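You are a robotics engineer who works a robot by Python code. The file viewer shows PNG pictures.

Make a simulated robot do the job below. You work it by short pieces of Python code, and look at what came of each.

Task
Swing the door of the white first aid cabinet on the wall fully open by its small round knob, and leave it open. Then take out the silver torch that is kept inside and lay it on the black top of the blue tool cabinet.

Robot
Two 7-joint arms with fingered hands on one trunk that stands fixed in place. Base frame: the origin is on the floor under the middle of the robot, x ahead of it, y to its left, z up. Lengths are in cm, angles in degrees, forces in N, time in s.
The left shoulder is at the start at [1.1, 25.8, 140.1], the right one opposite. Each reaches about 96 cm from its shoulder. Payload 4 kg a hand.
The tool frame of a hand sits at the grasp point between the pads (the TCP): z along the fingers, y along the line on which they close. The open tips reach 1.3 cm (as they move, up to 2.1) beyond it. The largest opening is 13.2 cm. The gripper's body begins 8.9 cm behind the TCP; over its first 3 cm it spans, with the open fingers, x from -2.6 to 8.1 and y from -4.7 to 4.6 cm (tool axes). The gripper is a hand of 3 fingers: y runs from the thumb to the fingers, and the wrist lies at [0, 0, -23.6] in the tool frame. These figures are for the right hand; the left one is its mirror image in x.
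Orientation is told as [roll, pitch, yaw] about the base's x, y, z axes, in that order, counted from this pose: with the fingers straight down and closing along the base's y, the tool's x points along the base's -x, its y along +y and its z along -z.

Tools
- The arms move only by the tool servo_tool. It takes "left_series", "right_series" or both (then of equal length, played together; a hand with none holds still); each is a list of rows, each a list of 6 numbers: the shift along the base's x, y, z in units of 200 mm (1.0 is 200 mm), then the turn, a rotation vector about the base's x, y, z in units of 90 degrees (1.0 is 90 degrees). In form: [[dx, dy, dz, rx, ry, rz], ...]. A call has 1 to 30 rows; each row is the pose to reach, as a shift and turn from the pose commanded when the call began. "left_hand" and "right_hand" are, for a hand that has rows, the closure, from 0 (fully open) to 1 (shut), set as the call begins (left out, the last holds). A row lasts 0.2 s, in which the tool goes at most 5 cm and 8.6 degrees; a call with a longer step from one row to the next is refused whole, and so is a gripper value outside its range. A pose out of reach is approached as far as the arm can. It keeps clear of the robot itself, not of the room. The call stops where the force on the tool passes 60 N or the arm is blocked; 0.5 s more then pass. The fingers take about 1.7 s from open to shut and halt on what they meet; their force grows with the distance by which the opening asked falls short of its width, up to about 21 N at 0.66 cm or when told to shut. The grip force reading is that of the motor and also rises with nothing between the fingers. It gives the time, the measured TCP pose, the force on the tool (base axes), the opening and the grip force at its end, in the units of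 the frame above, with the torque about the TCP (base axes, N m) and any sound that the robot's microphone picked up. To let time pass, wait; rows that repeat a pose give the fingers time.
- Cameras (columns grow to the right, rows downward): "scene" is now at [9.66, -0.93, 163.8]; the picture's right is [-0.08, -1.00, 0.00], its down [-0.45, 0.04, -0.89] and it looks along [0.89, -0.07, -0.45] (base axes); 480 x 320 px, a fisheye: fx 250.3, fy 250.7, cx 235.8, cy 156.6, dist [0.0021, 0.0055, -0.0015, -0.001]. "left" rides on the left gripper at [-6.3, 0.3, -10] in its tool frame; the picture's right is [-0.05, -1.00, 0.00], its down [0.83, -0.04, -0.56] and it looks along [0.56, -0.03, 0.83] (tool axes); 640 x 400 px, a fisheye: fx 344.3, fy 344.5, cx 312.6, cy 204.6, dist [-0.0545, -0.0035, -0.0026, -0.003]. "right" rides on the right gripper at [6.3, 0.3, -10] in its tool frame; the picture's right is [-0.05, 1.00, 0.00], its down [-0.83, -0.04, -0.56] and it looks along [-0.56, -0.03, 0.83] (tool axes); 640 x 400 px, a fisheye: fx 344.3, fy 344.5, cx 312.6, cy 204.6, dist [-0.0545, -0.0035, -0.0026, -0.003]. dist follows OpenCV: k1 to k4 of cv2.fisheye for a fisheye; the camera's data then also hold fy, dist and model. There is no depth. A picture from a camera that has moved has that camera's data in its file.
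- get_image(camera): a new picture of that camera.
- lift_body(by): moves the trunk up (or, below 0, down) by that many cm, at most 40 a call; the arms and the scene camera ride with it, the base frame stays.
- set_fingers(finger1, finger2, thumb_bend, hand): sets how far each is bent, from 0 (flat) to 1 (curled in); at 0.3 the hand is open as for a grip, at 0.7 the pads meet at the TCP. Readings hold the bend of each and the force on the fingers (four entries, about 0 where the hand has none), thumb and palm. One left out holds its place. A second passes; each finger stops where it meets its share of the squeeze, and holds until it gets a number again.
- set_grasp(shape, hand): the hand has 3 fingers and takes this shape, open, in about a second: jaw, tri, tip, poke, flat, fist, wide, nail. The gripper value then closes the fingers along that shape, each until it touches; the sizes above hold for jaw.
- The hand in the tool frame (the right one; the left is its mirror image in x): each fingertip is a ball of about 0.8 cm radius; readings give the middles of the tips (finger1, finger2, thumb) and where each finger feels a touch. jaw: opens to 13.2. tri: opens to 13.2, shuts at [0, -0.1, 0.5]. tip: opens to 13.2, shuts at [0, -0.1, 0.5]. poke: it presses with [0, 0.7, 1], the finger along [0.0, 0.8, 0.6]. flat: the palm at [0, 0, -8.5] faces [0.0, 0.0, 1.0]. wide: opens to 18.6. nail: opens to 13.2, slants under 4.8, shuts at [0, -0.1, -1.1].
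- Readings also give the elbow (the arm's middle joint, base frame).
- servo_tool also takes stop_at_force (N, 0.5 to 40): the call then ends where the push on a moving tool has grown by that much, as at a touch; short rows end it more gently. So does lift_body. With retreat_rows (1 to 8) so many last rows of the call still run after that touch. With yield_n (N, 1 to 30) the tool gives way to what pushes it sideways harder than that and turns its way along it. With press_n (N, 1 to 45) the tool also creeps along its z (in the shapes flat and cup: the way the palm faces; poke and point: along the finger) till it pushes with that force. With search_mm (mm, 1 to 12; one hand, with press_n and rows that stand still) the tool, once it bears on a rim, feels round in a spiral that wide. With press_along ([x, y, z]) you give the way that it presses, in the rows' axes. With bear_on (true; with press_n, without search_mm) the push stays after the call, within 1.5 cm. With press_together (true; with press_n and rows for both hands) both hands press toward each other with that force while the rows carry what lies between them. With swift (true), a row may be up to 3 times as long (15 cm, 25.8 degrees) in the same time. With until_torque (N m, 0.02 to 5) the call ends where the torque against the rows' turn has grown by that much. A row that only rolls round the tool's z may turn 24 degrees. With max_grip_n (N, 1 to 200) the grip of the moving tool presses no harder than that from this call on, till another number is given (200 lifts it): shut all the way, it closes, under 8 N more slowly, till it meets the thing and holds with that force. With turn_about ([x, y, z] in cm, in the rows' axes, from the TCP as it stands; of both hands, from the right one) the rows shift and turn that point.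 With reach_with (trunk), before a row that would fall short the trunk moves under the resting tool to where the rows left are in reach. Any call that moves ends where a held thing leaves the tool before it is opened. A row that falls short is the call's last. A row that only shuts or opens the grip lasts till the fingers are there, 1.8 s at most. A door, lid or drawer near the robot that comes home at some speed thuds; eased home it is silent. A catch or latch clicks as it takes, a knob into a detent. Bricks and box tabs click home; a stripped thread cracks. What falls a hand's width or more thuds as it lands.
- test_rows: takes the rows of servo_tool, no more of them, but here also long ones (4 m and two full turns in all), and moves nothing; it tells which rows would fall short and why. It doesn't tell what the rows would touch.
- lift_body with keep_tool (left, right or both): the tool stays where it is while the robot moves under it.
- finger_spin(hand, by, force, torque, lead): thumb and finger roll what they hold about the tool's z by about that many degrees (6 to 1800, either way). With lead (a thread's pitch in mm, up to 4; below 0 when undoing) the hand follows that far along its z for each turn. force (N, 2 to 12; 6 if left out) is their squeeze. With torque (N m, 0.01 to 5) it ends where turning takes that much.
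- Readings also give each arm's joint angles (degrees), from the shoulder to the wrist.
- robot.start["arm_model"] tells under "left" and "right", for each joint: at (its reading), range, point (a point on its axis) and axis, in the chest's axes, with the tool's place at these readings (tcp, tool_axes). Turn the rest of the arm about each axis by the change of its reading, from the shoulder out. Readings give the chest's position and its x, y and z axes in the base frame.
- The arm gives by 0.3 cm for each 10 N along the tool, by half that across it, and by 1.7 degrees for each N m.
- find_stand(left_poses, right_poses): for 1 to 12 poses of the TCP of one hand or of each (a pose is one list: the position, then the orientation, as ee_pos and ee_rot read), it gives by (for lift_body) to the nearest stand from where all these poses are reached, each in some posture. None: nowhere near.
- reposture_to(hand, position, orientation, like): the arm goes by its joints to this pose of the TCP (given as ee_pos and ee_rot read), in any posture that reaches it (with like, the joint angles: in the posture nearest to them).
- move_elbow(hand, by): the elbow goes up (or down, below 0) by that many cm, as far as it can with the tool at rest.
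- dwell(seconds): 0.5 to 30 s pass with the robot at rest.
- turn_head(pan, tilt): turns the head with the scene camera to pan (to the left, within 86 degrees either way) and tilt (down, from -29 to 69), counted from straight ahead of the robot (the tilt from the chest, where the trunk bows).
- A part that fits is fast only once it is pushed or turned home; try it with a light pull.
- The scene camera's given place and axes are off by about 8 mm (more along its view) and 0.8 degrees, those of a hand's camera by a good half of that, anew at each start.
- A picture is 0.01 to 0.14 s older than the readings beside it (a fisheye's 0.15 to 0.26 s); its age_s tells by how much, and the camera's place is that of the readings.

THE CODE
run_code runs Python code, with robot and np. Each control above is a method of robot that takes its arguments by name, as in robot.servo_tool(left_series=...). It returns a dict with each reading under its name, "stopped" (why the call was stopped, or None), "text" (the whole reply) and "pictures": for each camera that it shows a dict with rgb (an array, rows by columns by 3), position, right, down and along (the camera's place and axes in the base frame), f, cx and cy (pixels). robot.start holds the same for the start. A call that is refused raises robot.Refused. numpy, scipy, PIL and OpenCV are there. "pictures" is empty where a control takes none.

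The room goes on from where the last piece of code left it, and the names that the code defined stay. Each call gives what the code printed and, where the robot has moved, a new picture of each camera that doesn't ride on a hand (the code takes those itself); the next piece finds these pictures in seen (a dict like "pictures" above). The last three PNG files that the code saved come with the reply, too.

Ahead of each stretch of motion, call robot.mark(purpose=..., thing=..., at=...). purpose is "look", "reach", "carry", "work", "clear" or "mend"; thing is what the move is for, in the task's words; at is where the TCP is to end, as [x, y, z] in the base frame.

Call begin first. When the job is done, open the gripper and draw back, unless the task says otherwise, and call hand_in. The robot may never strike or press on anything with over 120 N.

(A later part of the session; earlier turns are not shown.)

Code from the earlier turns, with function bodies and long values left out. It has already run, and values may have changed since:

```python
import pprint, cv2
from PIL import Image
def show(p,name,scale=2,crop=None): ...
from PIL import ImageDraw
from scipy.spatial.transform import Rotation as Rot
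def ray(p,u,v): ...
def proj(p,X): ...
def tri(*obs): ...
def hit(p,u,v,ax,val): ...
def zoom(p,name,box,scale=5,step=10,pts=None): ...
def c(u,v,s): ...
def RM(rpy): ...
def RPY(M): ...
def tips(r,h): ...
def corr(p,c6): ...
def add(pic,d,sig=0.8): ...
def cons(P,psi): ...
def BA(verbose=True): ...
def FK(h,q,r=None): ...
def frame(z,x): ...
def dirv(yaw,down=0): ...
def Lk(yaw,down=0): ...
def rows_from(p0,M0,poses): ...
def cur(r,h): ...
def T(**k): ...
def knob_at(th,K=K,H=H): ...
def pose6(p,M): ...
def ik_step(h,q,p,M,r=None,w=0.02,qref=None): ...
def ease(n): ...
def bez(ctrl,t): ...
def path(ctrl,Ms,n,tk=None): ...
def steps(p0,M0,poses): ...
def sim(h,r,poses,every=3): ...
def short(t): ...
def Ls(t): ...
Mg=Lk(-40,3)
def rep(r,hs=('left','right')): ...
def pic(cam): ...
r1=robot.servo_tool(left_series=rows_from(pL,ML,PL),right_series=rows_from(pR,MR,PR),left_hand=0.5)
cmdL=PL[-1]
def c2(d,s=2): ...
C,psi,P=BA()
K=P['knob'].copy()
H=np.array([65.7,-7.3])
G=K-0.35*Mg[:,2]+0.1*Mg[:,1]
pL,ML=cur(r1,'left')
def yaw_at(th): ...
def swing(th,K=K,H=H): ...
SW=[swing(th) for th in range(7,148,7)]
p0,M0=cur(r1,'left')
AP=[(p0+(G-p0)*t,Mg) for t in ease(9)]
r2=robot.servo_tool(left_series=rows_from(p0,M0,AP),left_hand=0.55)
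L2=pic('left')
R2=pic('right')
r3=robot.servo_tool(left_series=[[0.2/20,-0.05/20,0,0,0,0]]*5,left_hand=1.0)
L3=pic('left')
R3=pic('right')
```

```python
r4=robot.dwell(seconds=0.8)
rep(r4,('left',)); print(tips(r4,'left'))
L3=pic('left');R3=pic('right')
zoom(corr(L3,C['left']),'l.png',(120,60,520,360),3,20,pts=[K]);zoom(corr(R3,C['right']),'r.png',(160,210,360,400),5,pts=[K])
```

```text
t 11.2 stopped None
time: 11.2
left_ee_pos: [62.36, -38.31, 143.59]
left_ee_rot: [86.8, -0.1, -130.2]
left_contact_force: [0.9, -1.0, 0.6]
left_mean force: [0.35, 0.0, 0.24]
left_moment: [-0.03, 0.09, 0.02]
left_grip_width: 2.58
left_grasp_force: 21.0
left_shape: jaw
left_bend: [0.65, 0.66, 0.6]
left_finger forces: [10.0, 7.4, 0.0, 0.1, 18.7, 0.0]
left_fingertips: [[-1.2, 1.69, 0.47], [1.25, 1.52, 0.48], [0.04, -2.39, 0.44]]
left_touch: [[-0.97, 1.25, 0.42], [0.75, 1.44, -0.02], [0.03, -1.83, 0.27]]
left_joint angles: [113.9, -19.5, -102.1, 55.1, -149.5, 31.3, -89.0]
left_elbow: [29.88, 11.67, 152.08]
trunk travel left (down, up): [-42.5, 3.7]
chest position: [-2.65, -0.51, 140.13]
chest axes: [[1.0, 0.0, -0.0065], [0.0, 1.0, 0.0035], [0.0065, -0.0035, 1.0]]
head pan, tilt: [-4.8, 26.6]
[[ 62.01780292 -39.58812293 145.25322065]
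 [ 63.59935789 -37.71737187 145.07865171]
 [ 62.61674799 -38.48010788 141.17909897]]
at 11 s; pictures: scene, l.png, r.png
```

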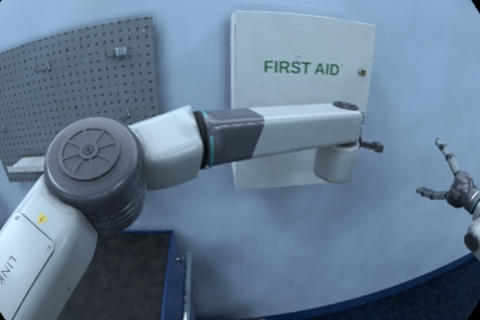

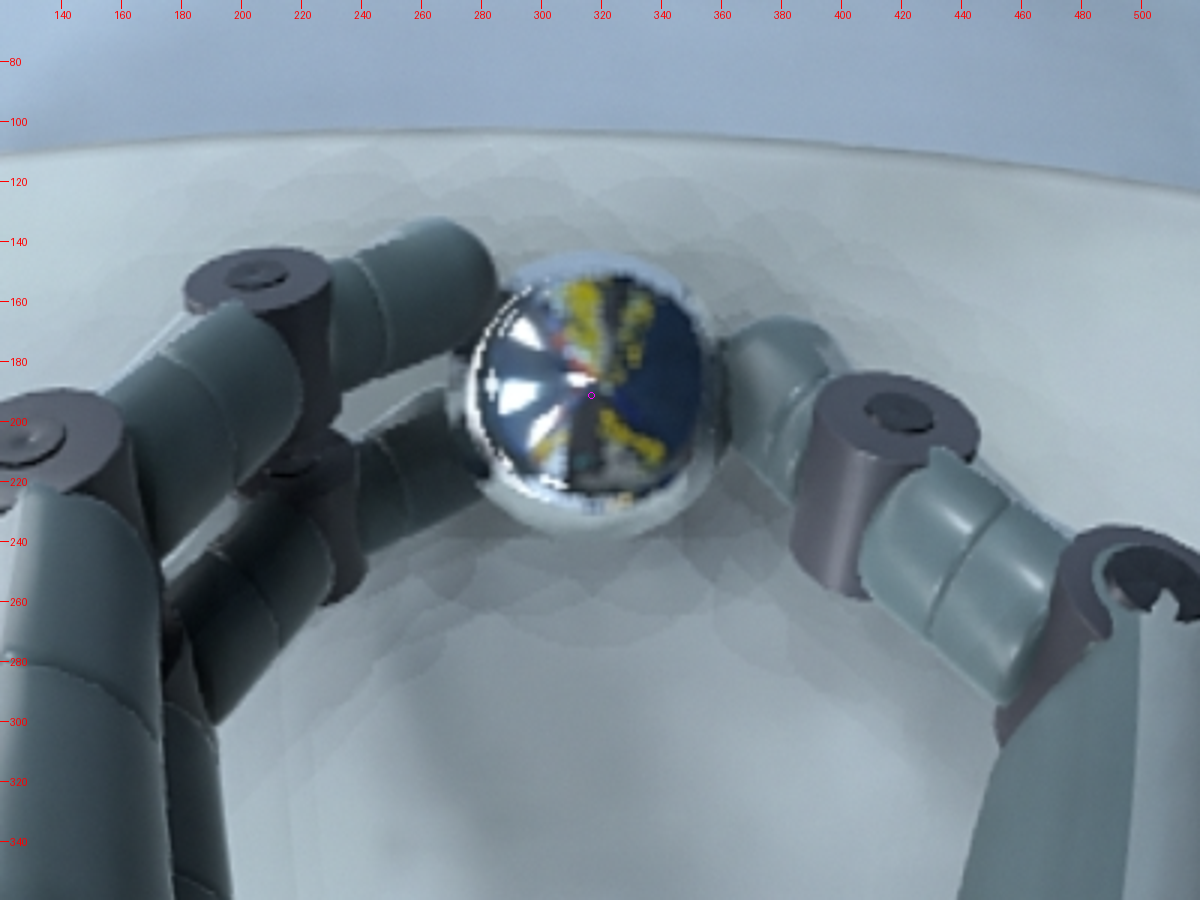

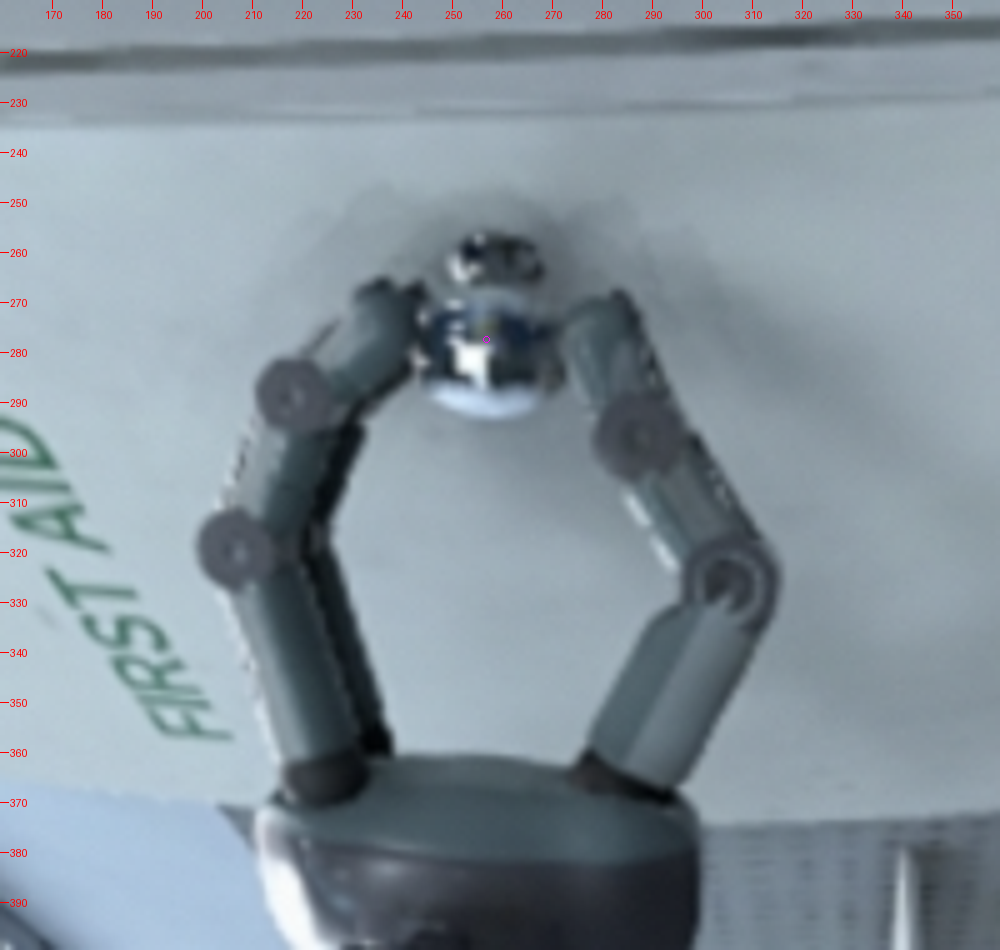

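```python
p4,M4=cur(r4,'left'); Kt=M4.T@(K-p4); print('knob in tool',Kt)
def Rz(a): return Rot.from_euler('z',a,degrees=True).as_matrix()
def rel_at(th): return np.interp(th,[0,10,110,150],[0,0,40,62])
def swing(th):
    M=Rz(-th+rel_at(th))@M4; return knob_at(th,K,H)-M@Kt,M
ths=[0.4,1.2,2.5,4.5,7.5,11,15,19,23,26.5,29,30]
SW=[swing(t) for t in ths]
print(short(T(left_series=rows_from(p4,M4,SW))))
robot.mark(purpose='work',thing='door of the first aid cabinet, by its knob',at=[float(v) for v in SW[-1][0]])
r5=robot.servo_tool(left_series=rows_from(p4,M4,SW))
rep(r5,('left',)); print(SW[-1][0],RPY(SW[-1][1]))
L5=pic('left');R5=pic('right');S5=pic('scene')
show(L5,'l.png',2);show(R5,'r.png',2)
```

```text
knob in tool [ 0.04407627 -0.1184628   0.18354744]
every row is in reach
t 14.1 stopped None
time: 14.1
left_ee_pos: [47.01, -32.85, 143.72]
left_ee_rot: [87.1, -0.3, -152.7]
left_contact_force: [-2.7, -5.3, 0.4]
left_moment: [0.05, 0.17, -0.15]
left_grip_width: 2.51
left_grasp_force: 21.0
left_shape: jaw
left_bend: [0.65, 0.66, 0.6]
left_finger forces: [12.9, 10.3, 0.0, 0.1, 19.8, 0.0]
left_fingertips: [[-1.2, 1.69, 0.47], [1.17, 1.49, 0.5], [0.04, -2.39, 0.44]]
left_touch: [[-1.0, 1.23, 0.35], [0.76, 1.38, 0.08], [-0.04, -1.86, 0.26]]
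left_joint angles: [110.4, 5.1, -92.2, 95.9, -158.8, 27.3, -89.6]
left_elbow: [33.0, 25.38, 151.82]
left joints allow a turn about the tool's z of: [100.0, -190.0]
trunk travel left (down, up): [-42.5, 3.7]
chest position: [-2.62, -0.57, 140.24]
chest axes: [[1.0, 0.0, -0.005], [0.0001, 1.0, 0.004], [0.005, -0.004, 1.0]]
head pan, tilt: [-4.8, 26.6]
[ 47.28239505 -32.50099068 143.59      ] [ 8.680e+01 -1.000e-01 -1.522e+02]
at 14 s; pictures: scene, l.png, r.png
```

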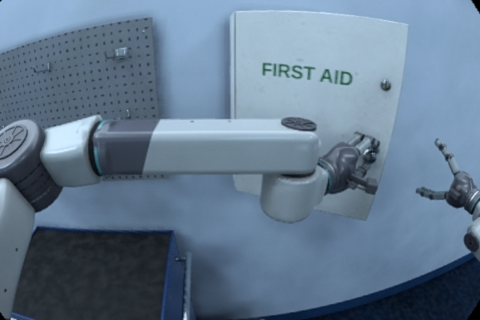

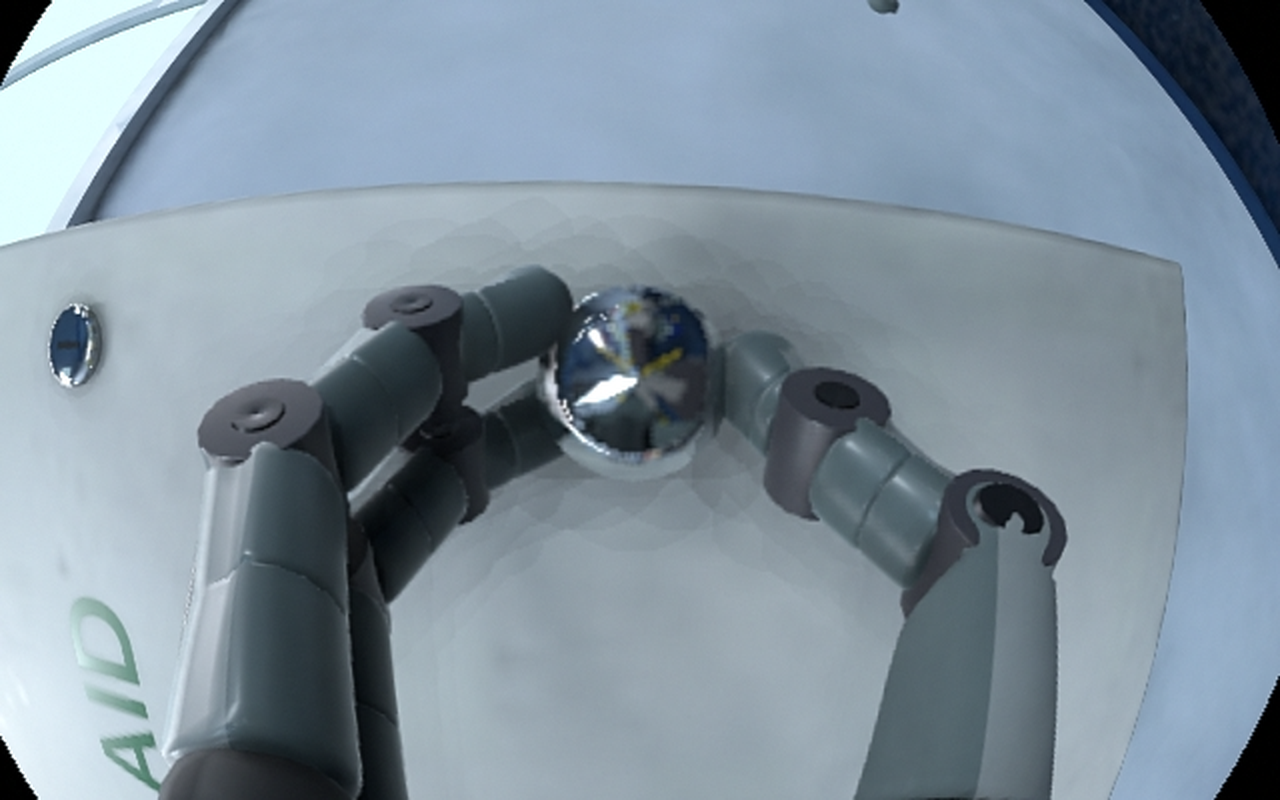

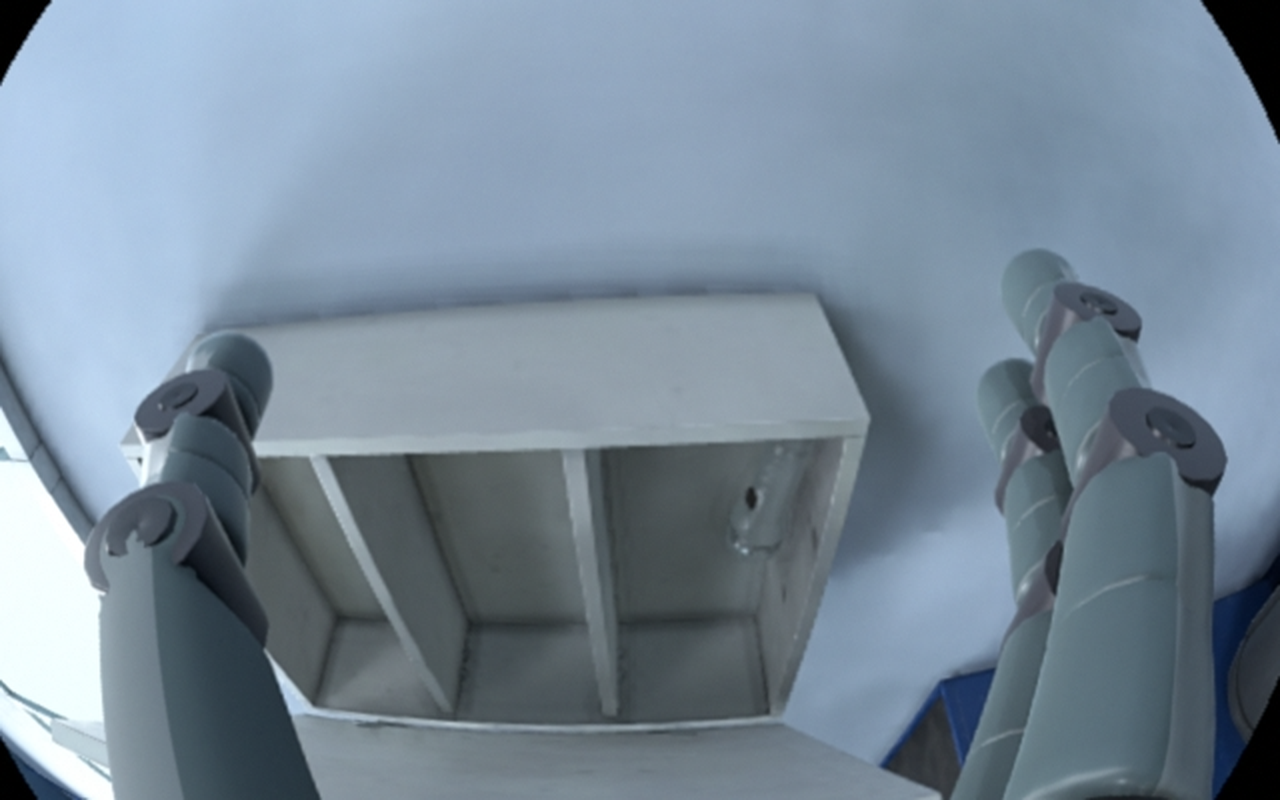

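```python
p5,M5=cur(r5,'left'); K5=p5+M5@Kt
for Hc in([65.7,-7.3],[64.85,-7.2],[64.6,-7.2]): print(Hc,np.linalg.norm(K5[:2]-Hc)-np.linalg.norm(K[:2]-Hc))
cmdL=SW[-1]
H=np.array([64.8,-7.2])
def ang(Kn): 
    a=K[:2]-H;b=Kn[:2]-H; return -np.degrees(np.arctan2(a[0]*b[1]-a[1]*b[0],a@b))
print(ang(K5))
ths=30.3+(80-30.3)*ease(13)
SW=[swing(t) for t in ths]; print(steps(*cmdL,SW))
print(short(T(left_series=rows_from(*cmdL,SW))))
robot.mark(purpose='work',thing='door of the first aid cabinet, by its knob',at=[float(v) for v in SW[-1][0]])
r6=robot.servo_tool(left_series=rows_from(*cmdL,SW)); cmdL=SW[-1]
rep(r6,('left',)); print(SW[-1][0],RPY(SW[-1][1]))
L6=pic('left');R6=pic('right');S6=pic('scene')
show(L6,'l.png',1.5);show(S6,'s.png',3)
```

```text
[65.7, -7.3] 0.4446715962395622
[64.85, -7.2] 0.011869231431514748
[64.6, -7.2] -0.11142928544331099
30.244603170190754
(np.float64(2.76), np.float64(3.03))
every row is in reach
t 17.1 stopped None
time: 17.1
left_ee_pos: [33.49, -10.28, 143.54]
left_ee_rot: [86.5, -0.3, 177.5]
left_contact_force: [-2.9, -0.8, -1.0]
left_moment: [0.16, 0.06, -0.27]
left_grip_width: 2.47
left_grasp_force: 21.0
left_shape: jaw
left_bend: [0.66, 0.65, 0.6]
left_finger forces: [13.8, 14.0, 0.1, 0.0, 21.1, 0.0]
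left_fingertips: [[-1.21, 1.54, 0.4], [1.2, 1.64, 0.69], [0.04, -2.39, 0.44]]
left_touch: [[-0.91, 1.27, 0.41], [0.9, 1.36, 0.2], [0.07, -1.88, 0.28]]
left_joint angles: [127.2, 45.5, -109.2, 124.9, -144.0, -19.4, -102.1]
left_elbow: [22.55, 47.79, 154.88]
left joints allow a turn about the tool's z of: [80.0, -300.0]
trunk travel left (down, up): [-42.5, 3.7]
chest position: [-2.82, -0.35, 139.92]
chest axes: [[1.0, 0.0, -0.0051], [0.0, 1.0, 0.0017], [0.0051, -0.0017, 1.0]]
head pan, tilt: [-4.8, 26.6]
[ 33.65093321 -10.19579344 143.59      ] [ 8.680e+01 -1.000e-01  1.778e+02]
at 17 s; pictures: scene, l.png, s.png
```

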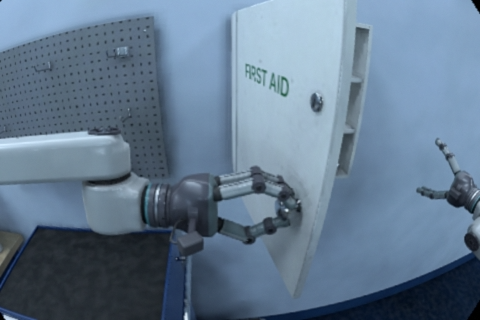

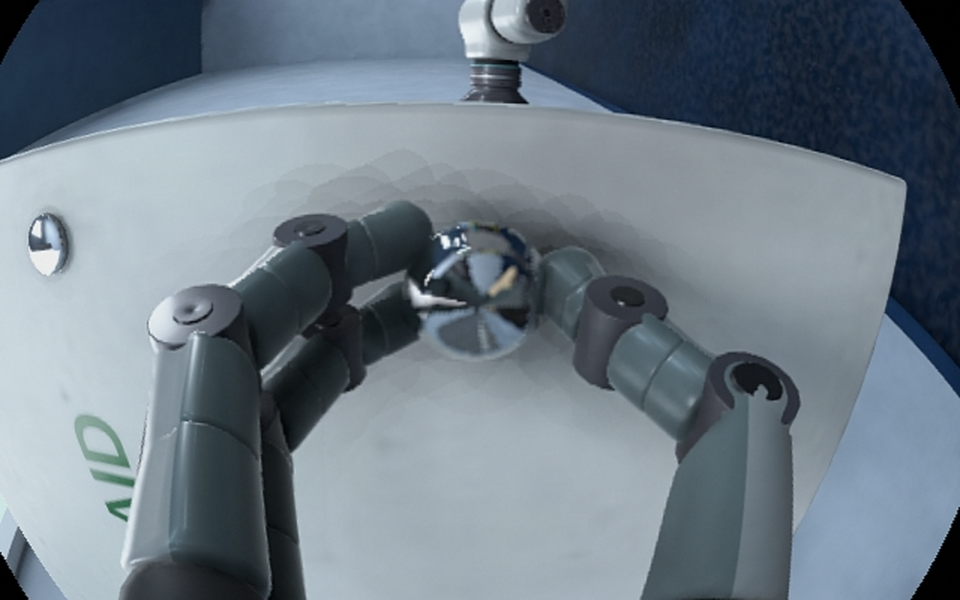

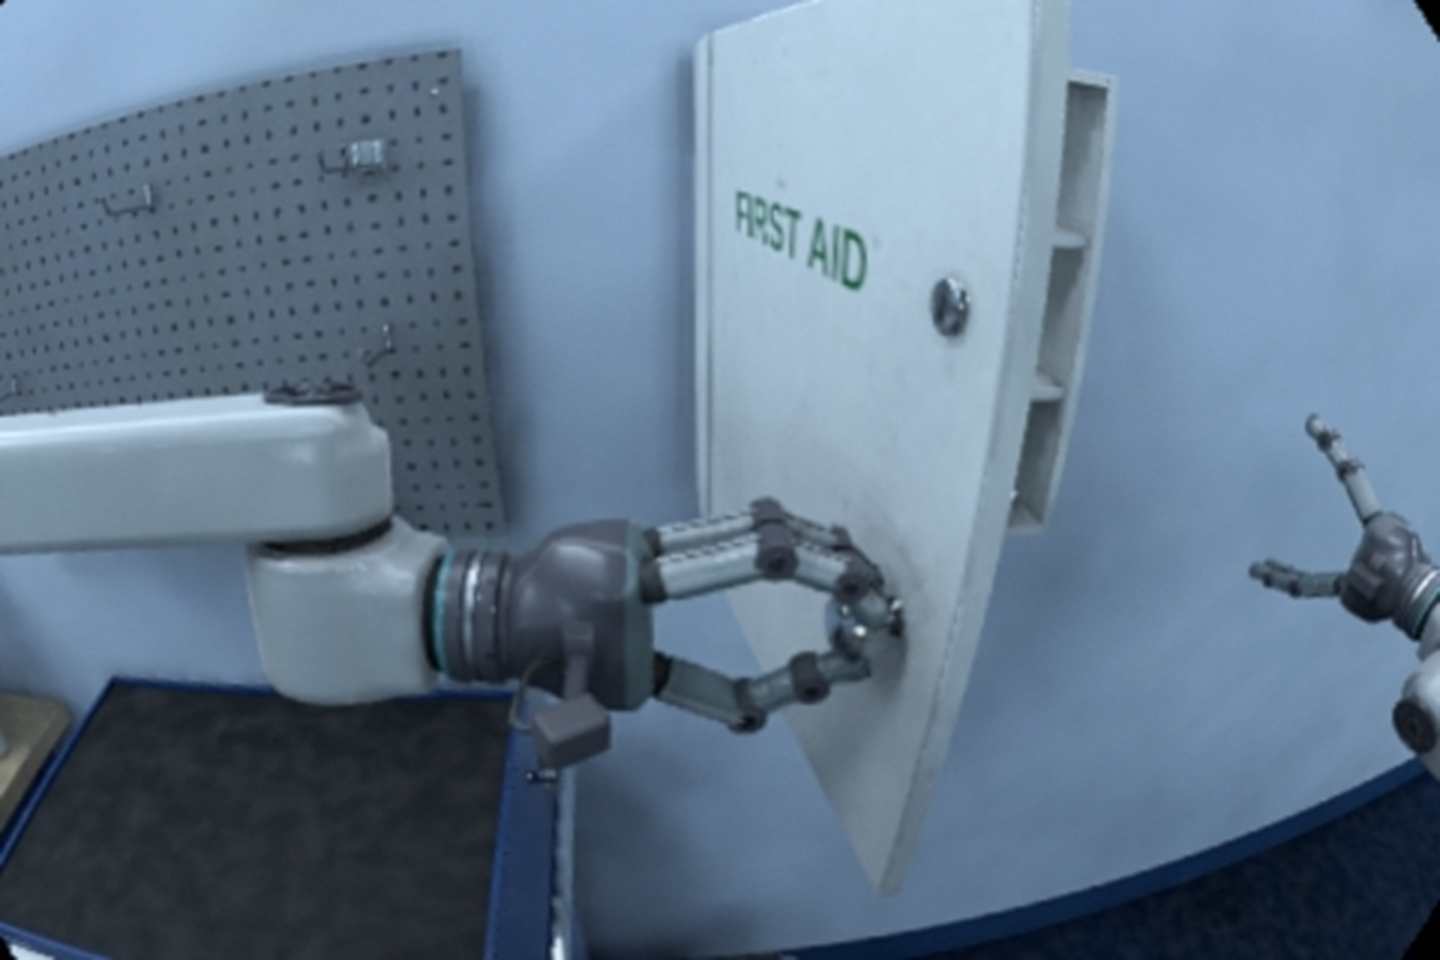

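```python
H=np.array([64.72,-7.27])
ths=np.arange(82,137,2.0)
SW=[swing(t) for t in ths]; print(steps(*cmdL,SW))
print(short(T(left_series=rows_from(*cmdL,SW))))
robot.mark(purpose='work',thing='door of the first aid cabinet, by its knob',at=[float(v) for v in swing(110)[0]])
r7=robot.servo_tool(left_series=rows_from(*cmdL,SW),stop_at_force=6)
rep(r7,('left',))
p7,M7=cur(r7,'left'); K7=p7+M7@Kt; print('door',ang(K7),np.linalg.norm(K7[:2]-H)-np.linalg.norm(K[:2]-H))
L7=pic('left');R7=pic('right');S7=pic('scene')
show(L7,'l.png',1.5);show(S7,'s.png',3)
```

```text
(np.float64(1.09), np.float64(1.2))
every row is in reach
t 23.3 stopped stopped in row 14 (left hand): the force on the tool changed by as much as was asked; the commanded pose now lies on the row's line, as far along as the tool got
time: 23.3
left_ee_pos: [34.99, 3.1, 143.62]
left_ee_rot: [86.4, -0.1, 162.2]
left_contact_force: [-2.6, -2.3, 1.3]
left_moment: [0.26, -0.05, -0.23]
left_grip_width: 2.52
left_grasp_force: 20.8
left_shape: jaw
left_bend: [0.65, 0.65, 0.6]
left_finger forces: [8.2, 15.3, 0.0, 0.0, 21.2, 0.0]
left_fingertips: [[-1.2, 1.63, 0.6], [1.28, 1.6, 0.58], [-0.03, -2.52, 0.34]]
left_touch: [[-0.95, 1.2, 0.36], [1.09, 1.35, 0.18], [0.01, -1.86, 0.38]]
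left_joint angles: [132.9, 57.7, -121.0, 117.0, -159.6, -55.1, -92.0]
left_elbow: [17.19, 53.08, 152.97]
left joints allow a turn about the tool's z of: [80.0, -280.0]
trunk travel left (down, up): [-42.6, 3.5]
chest position: [-2.78, -0.1, 140.08]
chest axes: [[1.0, 0.0, -0.0048], [0.0, 1.0, 0.0011], [0.0048, -0.0011, 1.0]]
head pan, tilt: [-4.8, 26.6]
stopped in row 14 (left hand): the force on the tool changed by as much as was asked; the commanded pose now lies on the row's line, as far along as the tool got
door 104.87311171462827 0.24096332901798334
at 23 s; pictures: scene, l.png, s.png
```

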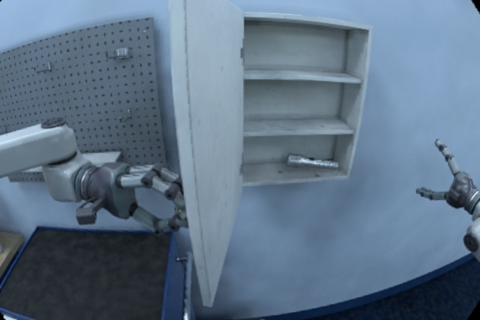

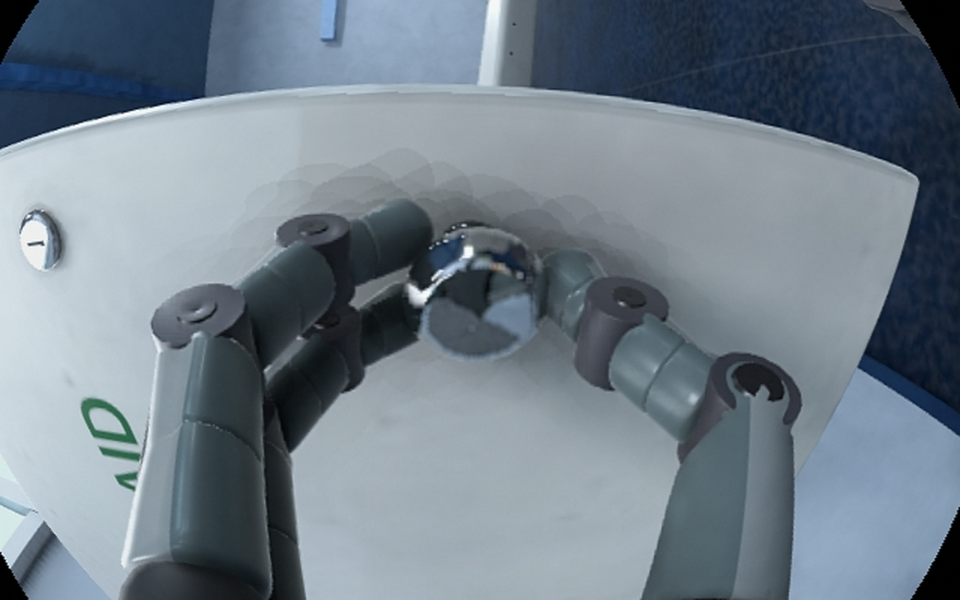

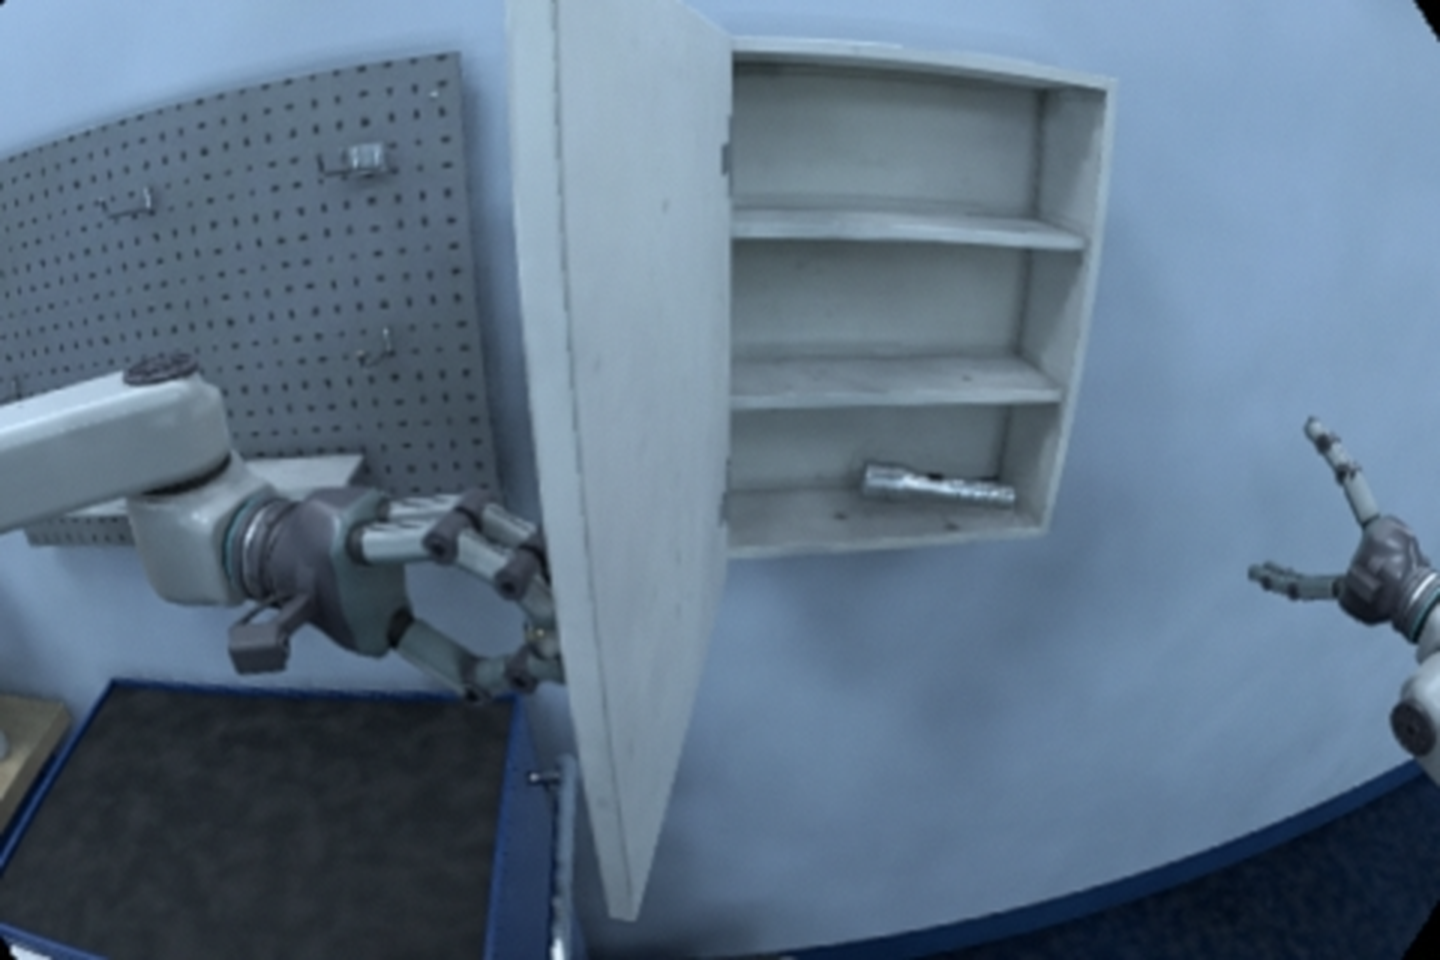

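```python
r8=robot.dwell(seconds=0.5)
rep(r8,('left',))
F=np.array(r8['left_mean force']); th=np.radians(105); print('tangential',F@[-np.cos(th),np.sin(th),0],'radial',F@[-np.sin(th),-np.cos(th),0])
Ss=[pic('scene') for _ in range(6)]
S8=dict(Ss[0]); S8['rgb']=np.mean([p['rgb'] for p in Ss],0).astype(np.uint8)
R8=pic('right')
zoom(S8,'a.png',(235,110,370,200),10)
zoom(R8,'b.png',(260,195,450,380),6)
```

```text
t 23.9 stopped None
time: 23.9
left_ee_pos: [34.99, 3.09, 143.62]
left_ee_rot: [86.3, -0.1, 162.2]
left_contact_force: [-3.1, -1.9, -0.1]
left_mean force: [-3.11, -1.07, -0.49]
left_moment: [0.29, -0.05, -0.18]
left_grip_width: 2.53
left_grasp_force: 21.0
left_shape: jaw
left_bend: [0.65, 0.65, 0.6]
left_finger forces: [8.2, 15.2, 0.1, 0.0, 21.1, 0.0]
left_fingertips: [[-1.2, 1.63, 0.6], [1.28, 1.6, 0.58], [-0.03, -2.52, 0.34]]
left_touch: [[-0.95, 1.22, 0.23], [1.02, 1.34, 0.2], [-0.01, -1.92, 0.29]]
left_joint angles: [133.0, 57.7, -121.0, 117.0, -159.7, -55.1, -91.9]
left_elbow: [17.19, 53.08, 152.97]
trunk travel left (down, up): [-42.6, 3.5]
chest position: [-2.8, -0.12, 140.08]
chest axes: [[1.0, 0.0, -0.0046], [0.0, 1.0, 0.0012], [0.0046, -0.0012, 1.0]]
head pan, tilt: [-4.8, 26.6]
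tangential -1.838467864398143 radial 2.727092941499305
at 24 s; pictures: scene, a.png, b.png
```

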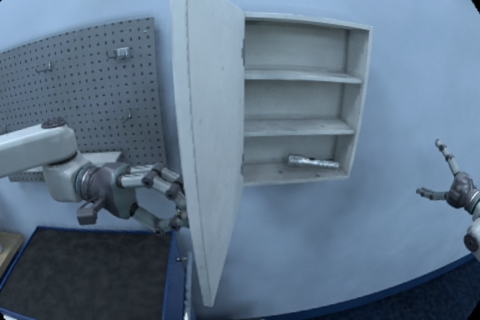

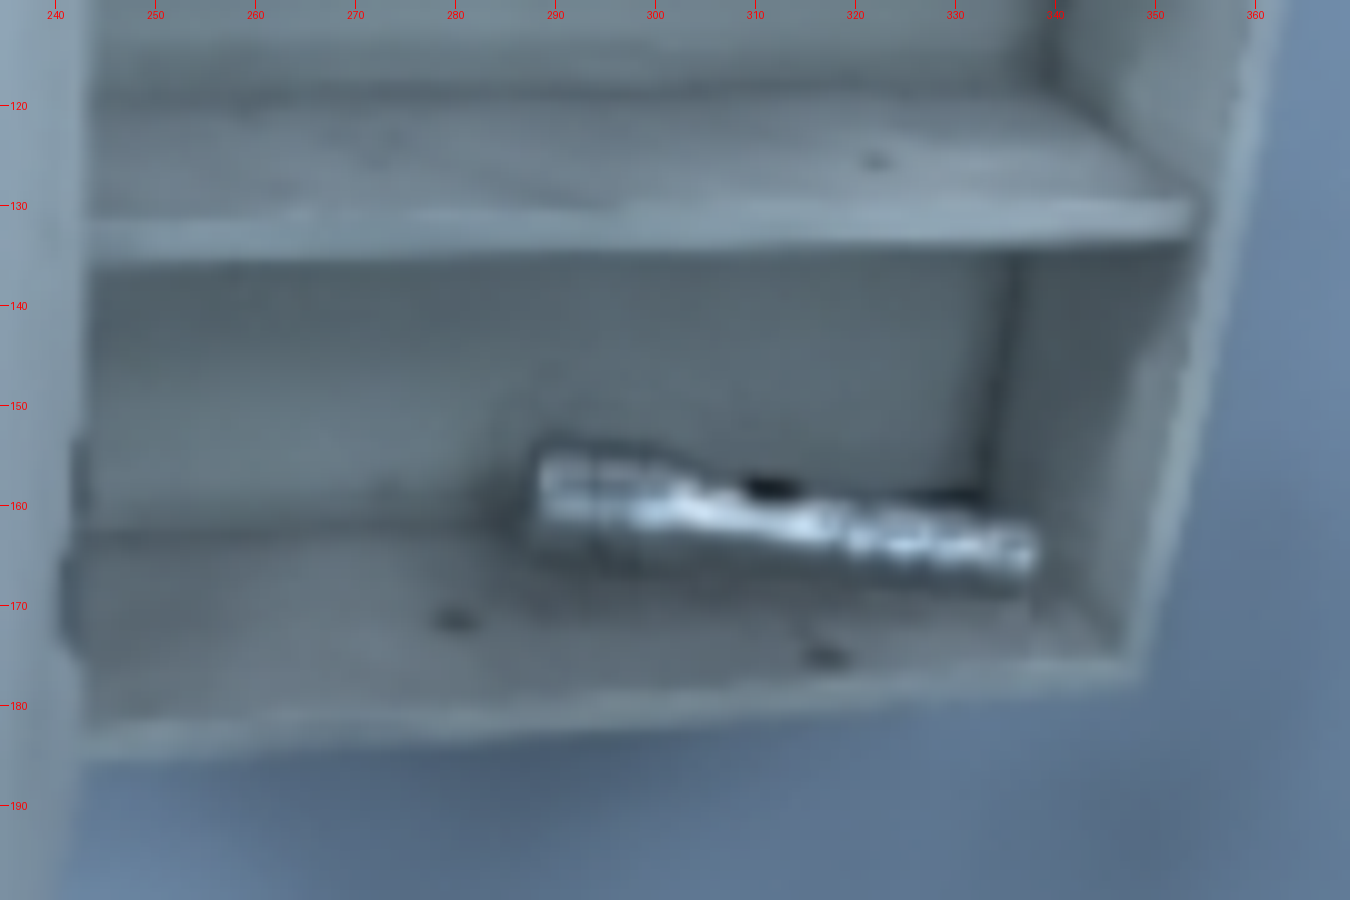

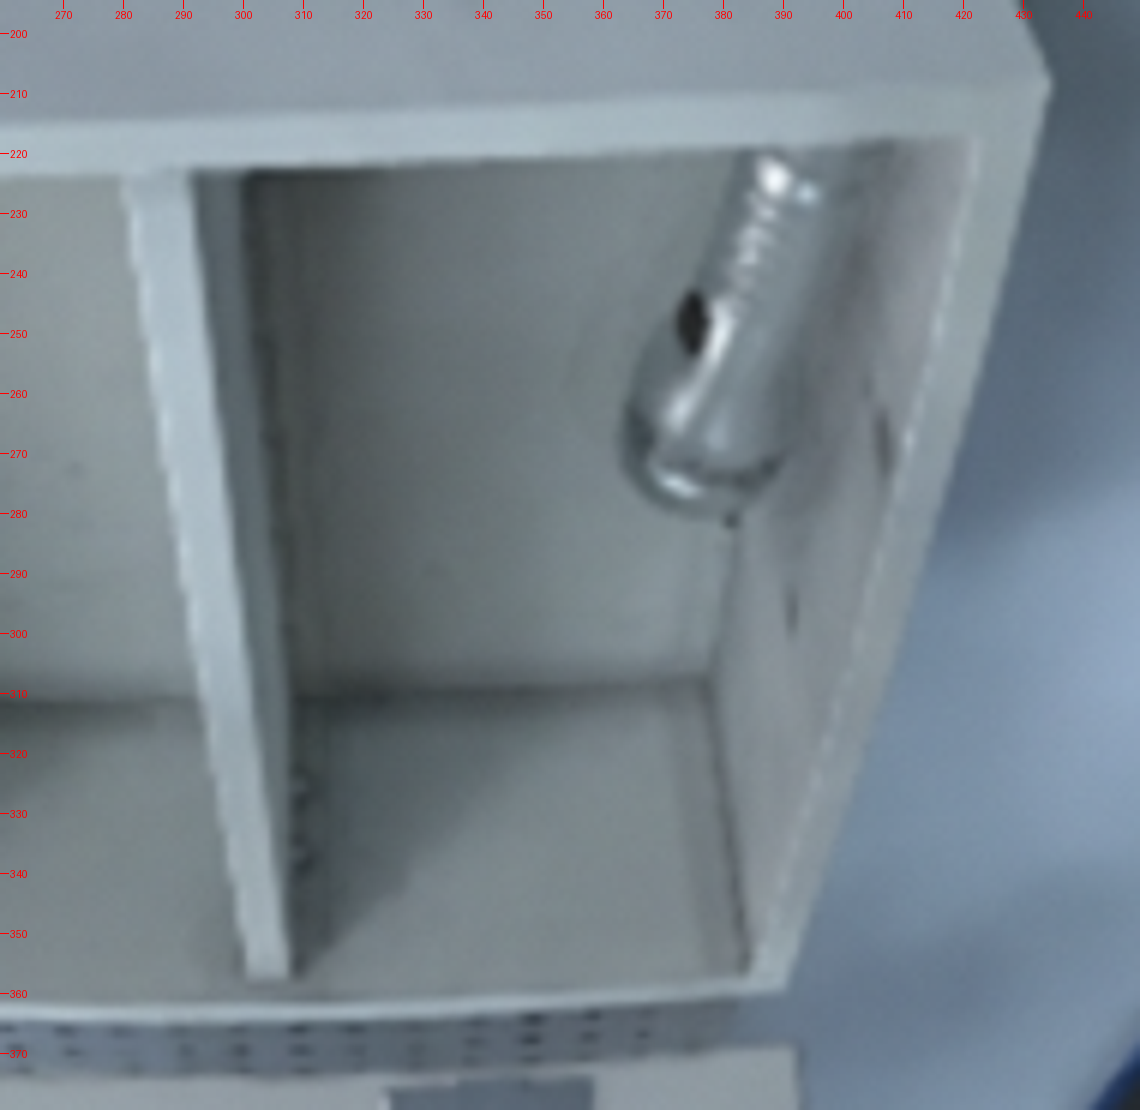

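```python
n=np.array([-np.cos(np.radians(106)),np.sin(np.radians(106)),0])
robot.mark(purpose='work',thing='door of the first aid cabinet, by its knob',at=[float(v) for v in p7+0.3*n])
r9=robot.servo_tool(left_series=[list(n*d/20)+[0,0,0] for d in np.arange(0.2,1.7,0.2)],stop_at_force=6)
rep(r9,('left',))
p9,M9=cur(r9,'left'); print('door',ang(p9+M9@Kt))
S9=pic('scene')
print(np.abs(S9['rgb'].astype(int)-S8['rgb'])[230:310,185:235].mean())
im=np.hstack([S8['rgb'][200:320,160:260],S9['rgb'][200:320,160:260]]); Image.fromarray(im).resize((1200,720),Image.BICUBIC).save('a.png')
```

```text
t 25.2 stopped stopped in row 4 (left hand): the force on the tool changed by as much as was asked; the commanded pose now lies on the row's line, as far along as the tool got
time: 25.2
left_ee_pos: [35.0, 3.1, 143.62]
left_ee_rot: [86.4, -0.2, 161.7]
left_contact_force: [-2.9, -4.7, 0.0]
left_moment: [0.3, -0.06, -0.17]
left_grip_width: 2.4
left_grasp_force: 21.0
left_shape: jaw
left_bend: [0.65, 0.65, 0.6]
left_finger forces: [8.7, 15.5, 0.1, 0.0, 18.8, 0.1]
left_fingertips: [[-1.2, 1.63, 0.6], [1.28, 1.6, 0.58], [0.05, -2.46, 0.36]]
left_touch: [[-0.81, 1.18, 0.29], [1.09, 1.36, 0.25], [-0.02, -1.87, 0.32]]
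left_joint angles: [132.6, 57.5, -120.8, 116.6, -159.9, -55.8, -91.9]
left_elbow: [17.58, 53.1, 153.16]
left joints allow a turn about the tool's z of: [80.0, -280.0]
trunk travel left (down, up): [-42.6, 3.5]
chest position: [-2.76, -0.09, 140.08]
chest axes: [[1.0, 0.0001, -0.0046], [-0.0001, 1.0, 0.0018], [0.0046, -0.0018, 1.0]]
head pan, tilt: [-4.8, 26.6]
stopped in row 4 (left hand): the force on the tool changed by as much as was asked; the commanded pose now lies on the row's line, as far along as the tool got
door 104.87827577936947
2.775
at 25 s; pictures: scene, a.png
```

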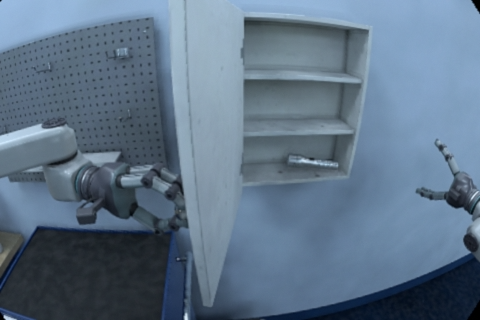

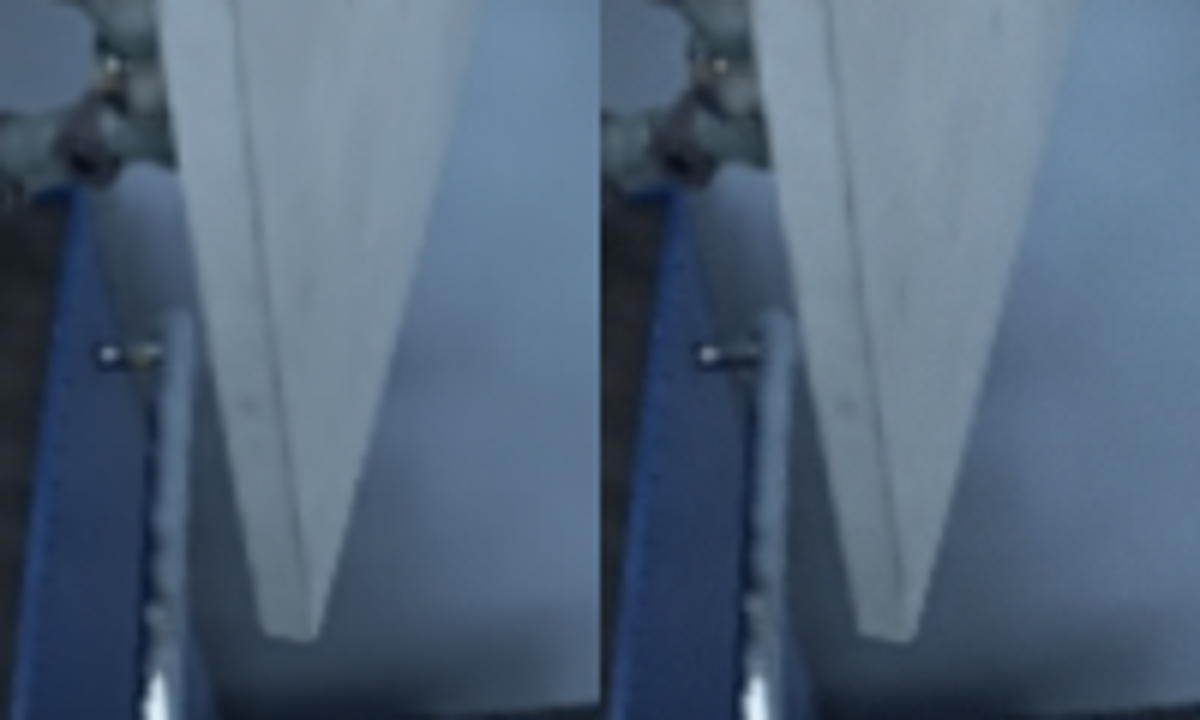

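```python
Sc=corr(S8,C['scene']);Rc=corr(R8,C['right'])
print('R inner bottom right',hit(Rc,422.3,217.3,0,66.55),'outer',hit(Rc,434.7,208.5,0,66.55))
print('R inner bottom left',hit(Rc,384.5,356.5,0,66.55))
print('R shelf under right',hit(Rc,291.5,223,0,66.55),'top',hit(Rc,279.5,223.5,0,66.55))
print('R shelf under left',hit(Rc,308,357.3,1,-8.4),'top',hit(Rc,300.5,357.5,1,-8.4))
print('R back left bottom',hit(Rc,377.5,307.5,1,-8.4))
print('S inner BR',hit(Sc,347,175.5,0,66.55),'shelf',hit(Sc,353.5,133.5,0,67.2),hit(Sc,300,134.8,0,67.2),'back right',hit(Sc,333,159,2,126.5), hit(Sc,260,162.8,2,126.5))
print('button',tri((Sc,311.7,158.3),(Rc,375.3,248.3)))
print('spots',tri((Sc,280,171.7),(Rc,391.5,296.5)),tri((Sc,317,175.3),(Rc,406.7,269)))
for z in(128,128.5): print('head end',hit(Sc,288,159.8,2,z),'tail end',hit(Sc,337.5,165.3,2,z),'mid',hit(Sc,318,163.3,2,z))
print('R head',hit(Rc,376.5,269,2,128.4),'R body',hit(Rc,391,225,2,127.9))
```

```text
R inner bottom right [ 66.55 -41.9  126.31] outer [ 66.55 -43.03 125.11]
R inner bottom left [ 66.55  -8.72 126.51]
R shelf under right [ 66.55 -41.96 139.94] top [ 66.55 -41.96 141.16]
R shelf under left [ 67.51  -8.4  140.16] top [ 67.5  -8.4 141.5]
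R back left bottom [ 77.75  -8.4  126.44]
S inner BR [ 66.55 -41.87 126.34] shelf [ 67.2  -41.42 140.17] [ 67.2  -24.43 140.12] back right [ 77.37 -41.88 126.5 ] [ 77.5  -15.88 126.5 ]
button (array([ 72.5 , -31.34, 129.78]), [0.09, 0.09])
spots (array([ 71.45, -21.  , 126.33]), [0.05, 0.05]) (array([ 67.97, -31.92, 126.31]), [0.06, 0.06])
head end [ 75.79 -24.65 128.  ] tail end [ 70.37 -39.91 128.  ] mid [ 72.42 -33.79 128.  ]
head end [ 74.87 -24.34 128.5 ] tail end [ 69.53 -39.39 128.5 ] mid [ 71.55 -33.35 128.5 ]
R head [ 75.4  -23.33 128.4 ] R body [ 72.68 -35.31 127.9 ]
at 25 s; pictures: none, as the robot has not moved
```

```python
def projN(p,X):
    d=X-p['position']; x,y,z=d@p['right'],d@p['down'],d@p['along']
    r=np.hypot(x,y)+1e-12; t=np.arctan2(r,z); k=p['dist']
    td=t*(1+k[0]*t**2+k[1]*t**4+k[2]*t**6+k[3]*t**8)
    return p['cx']+p['f']*td*x/r,p['cy']+p['fy']*td*y/r
def ortho(p,O,ea,eb,ra,rb,name,ppc=35,step=2,gain=1.):
    a=np.arange(ra[0],ra[1],1/ppc); b=np.arange(rb[1],rb[0],-1/ppc)
    A,B=np.meshgrid(a,b); X=O+A[...,None]*ea+B[...,None]*eb
    u,v=projN(p,X); im=cv2.remap(p['rgb'],u.astype('f4'),v.astype('f4'),cv2.INTER_CUBIC)
    im=Image.fromarray(np.clip(im*gain,0,255).astype('u1')); dr=ImageDraw.Draw(im)
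    for t in np.arange(np.ceil(ra[0]/step)*step,ra[1],step):
        for w in np.arange(np.ceil(rb[0]/step)*step,rb[1],step):
            X=(t-ra[0])*ppc;Y=(rb[1]-w)*ppc; dr.line([X-3,Y,X+3,Y],fill='red');dr.line([X,Y-3,X,Y+3],fill='red')
        dr.text(((t-ra[0])*ppc-6,0),f'{t:g}',fill='yellow')
    for w in np.arange(np.ceil(rb[0]/step)*step,rb[1],step): dr.text((0,(rb[1]-w)*ppc-5),f'{w:g}',fill='yellow')
    im.save(name)
p6,M6=cur(r6,'left'); Sc6=corr(S6,C['scene']); print(M6.T@(Sc6['position']-p6))
ortho(Sc6,p6,M6[:,2],M6[:,1],(-32,4),(-10,14),'a.png')
Rc3=corr(R3,C['right']); print(M4.T@(Rc3['position']-p4))
ortho(Rc3,p4,M4[:,2],M4[:,1],(-14,4),(-8,8),'b.png',60,1)
pr,Mr=cur(r9,'right'); Sc9=corr(S8,C['scene']); print(Mr.T@(Sc9['position']-pr))
```

```text
[-25.85613945  20.51333883  -8.95878932]
[-34.37685165  -6.73583316   1.29534369]
[-61.09787871 -27.60023662 -36.2545417 ]
at 25 s; pictures: a.png, b.png
```

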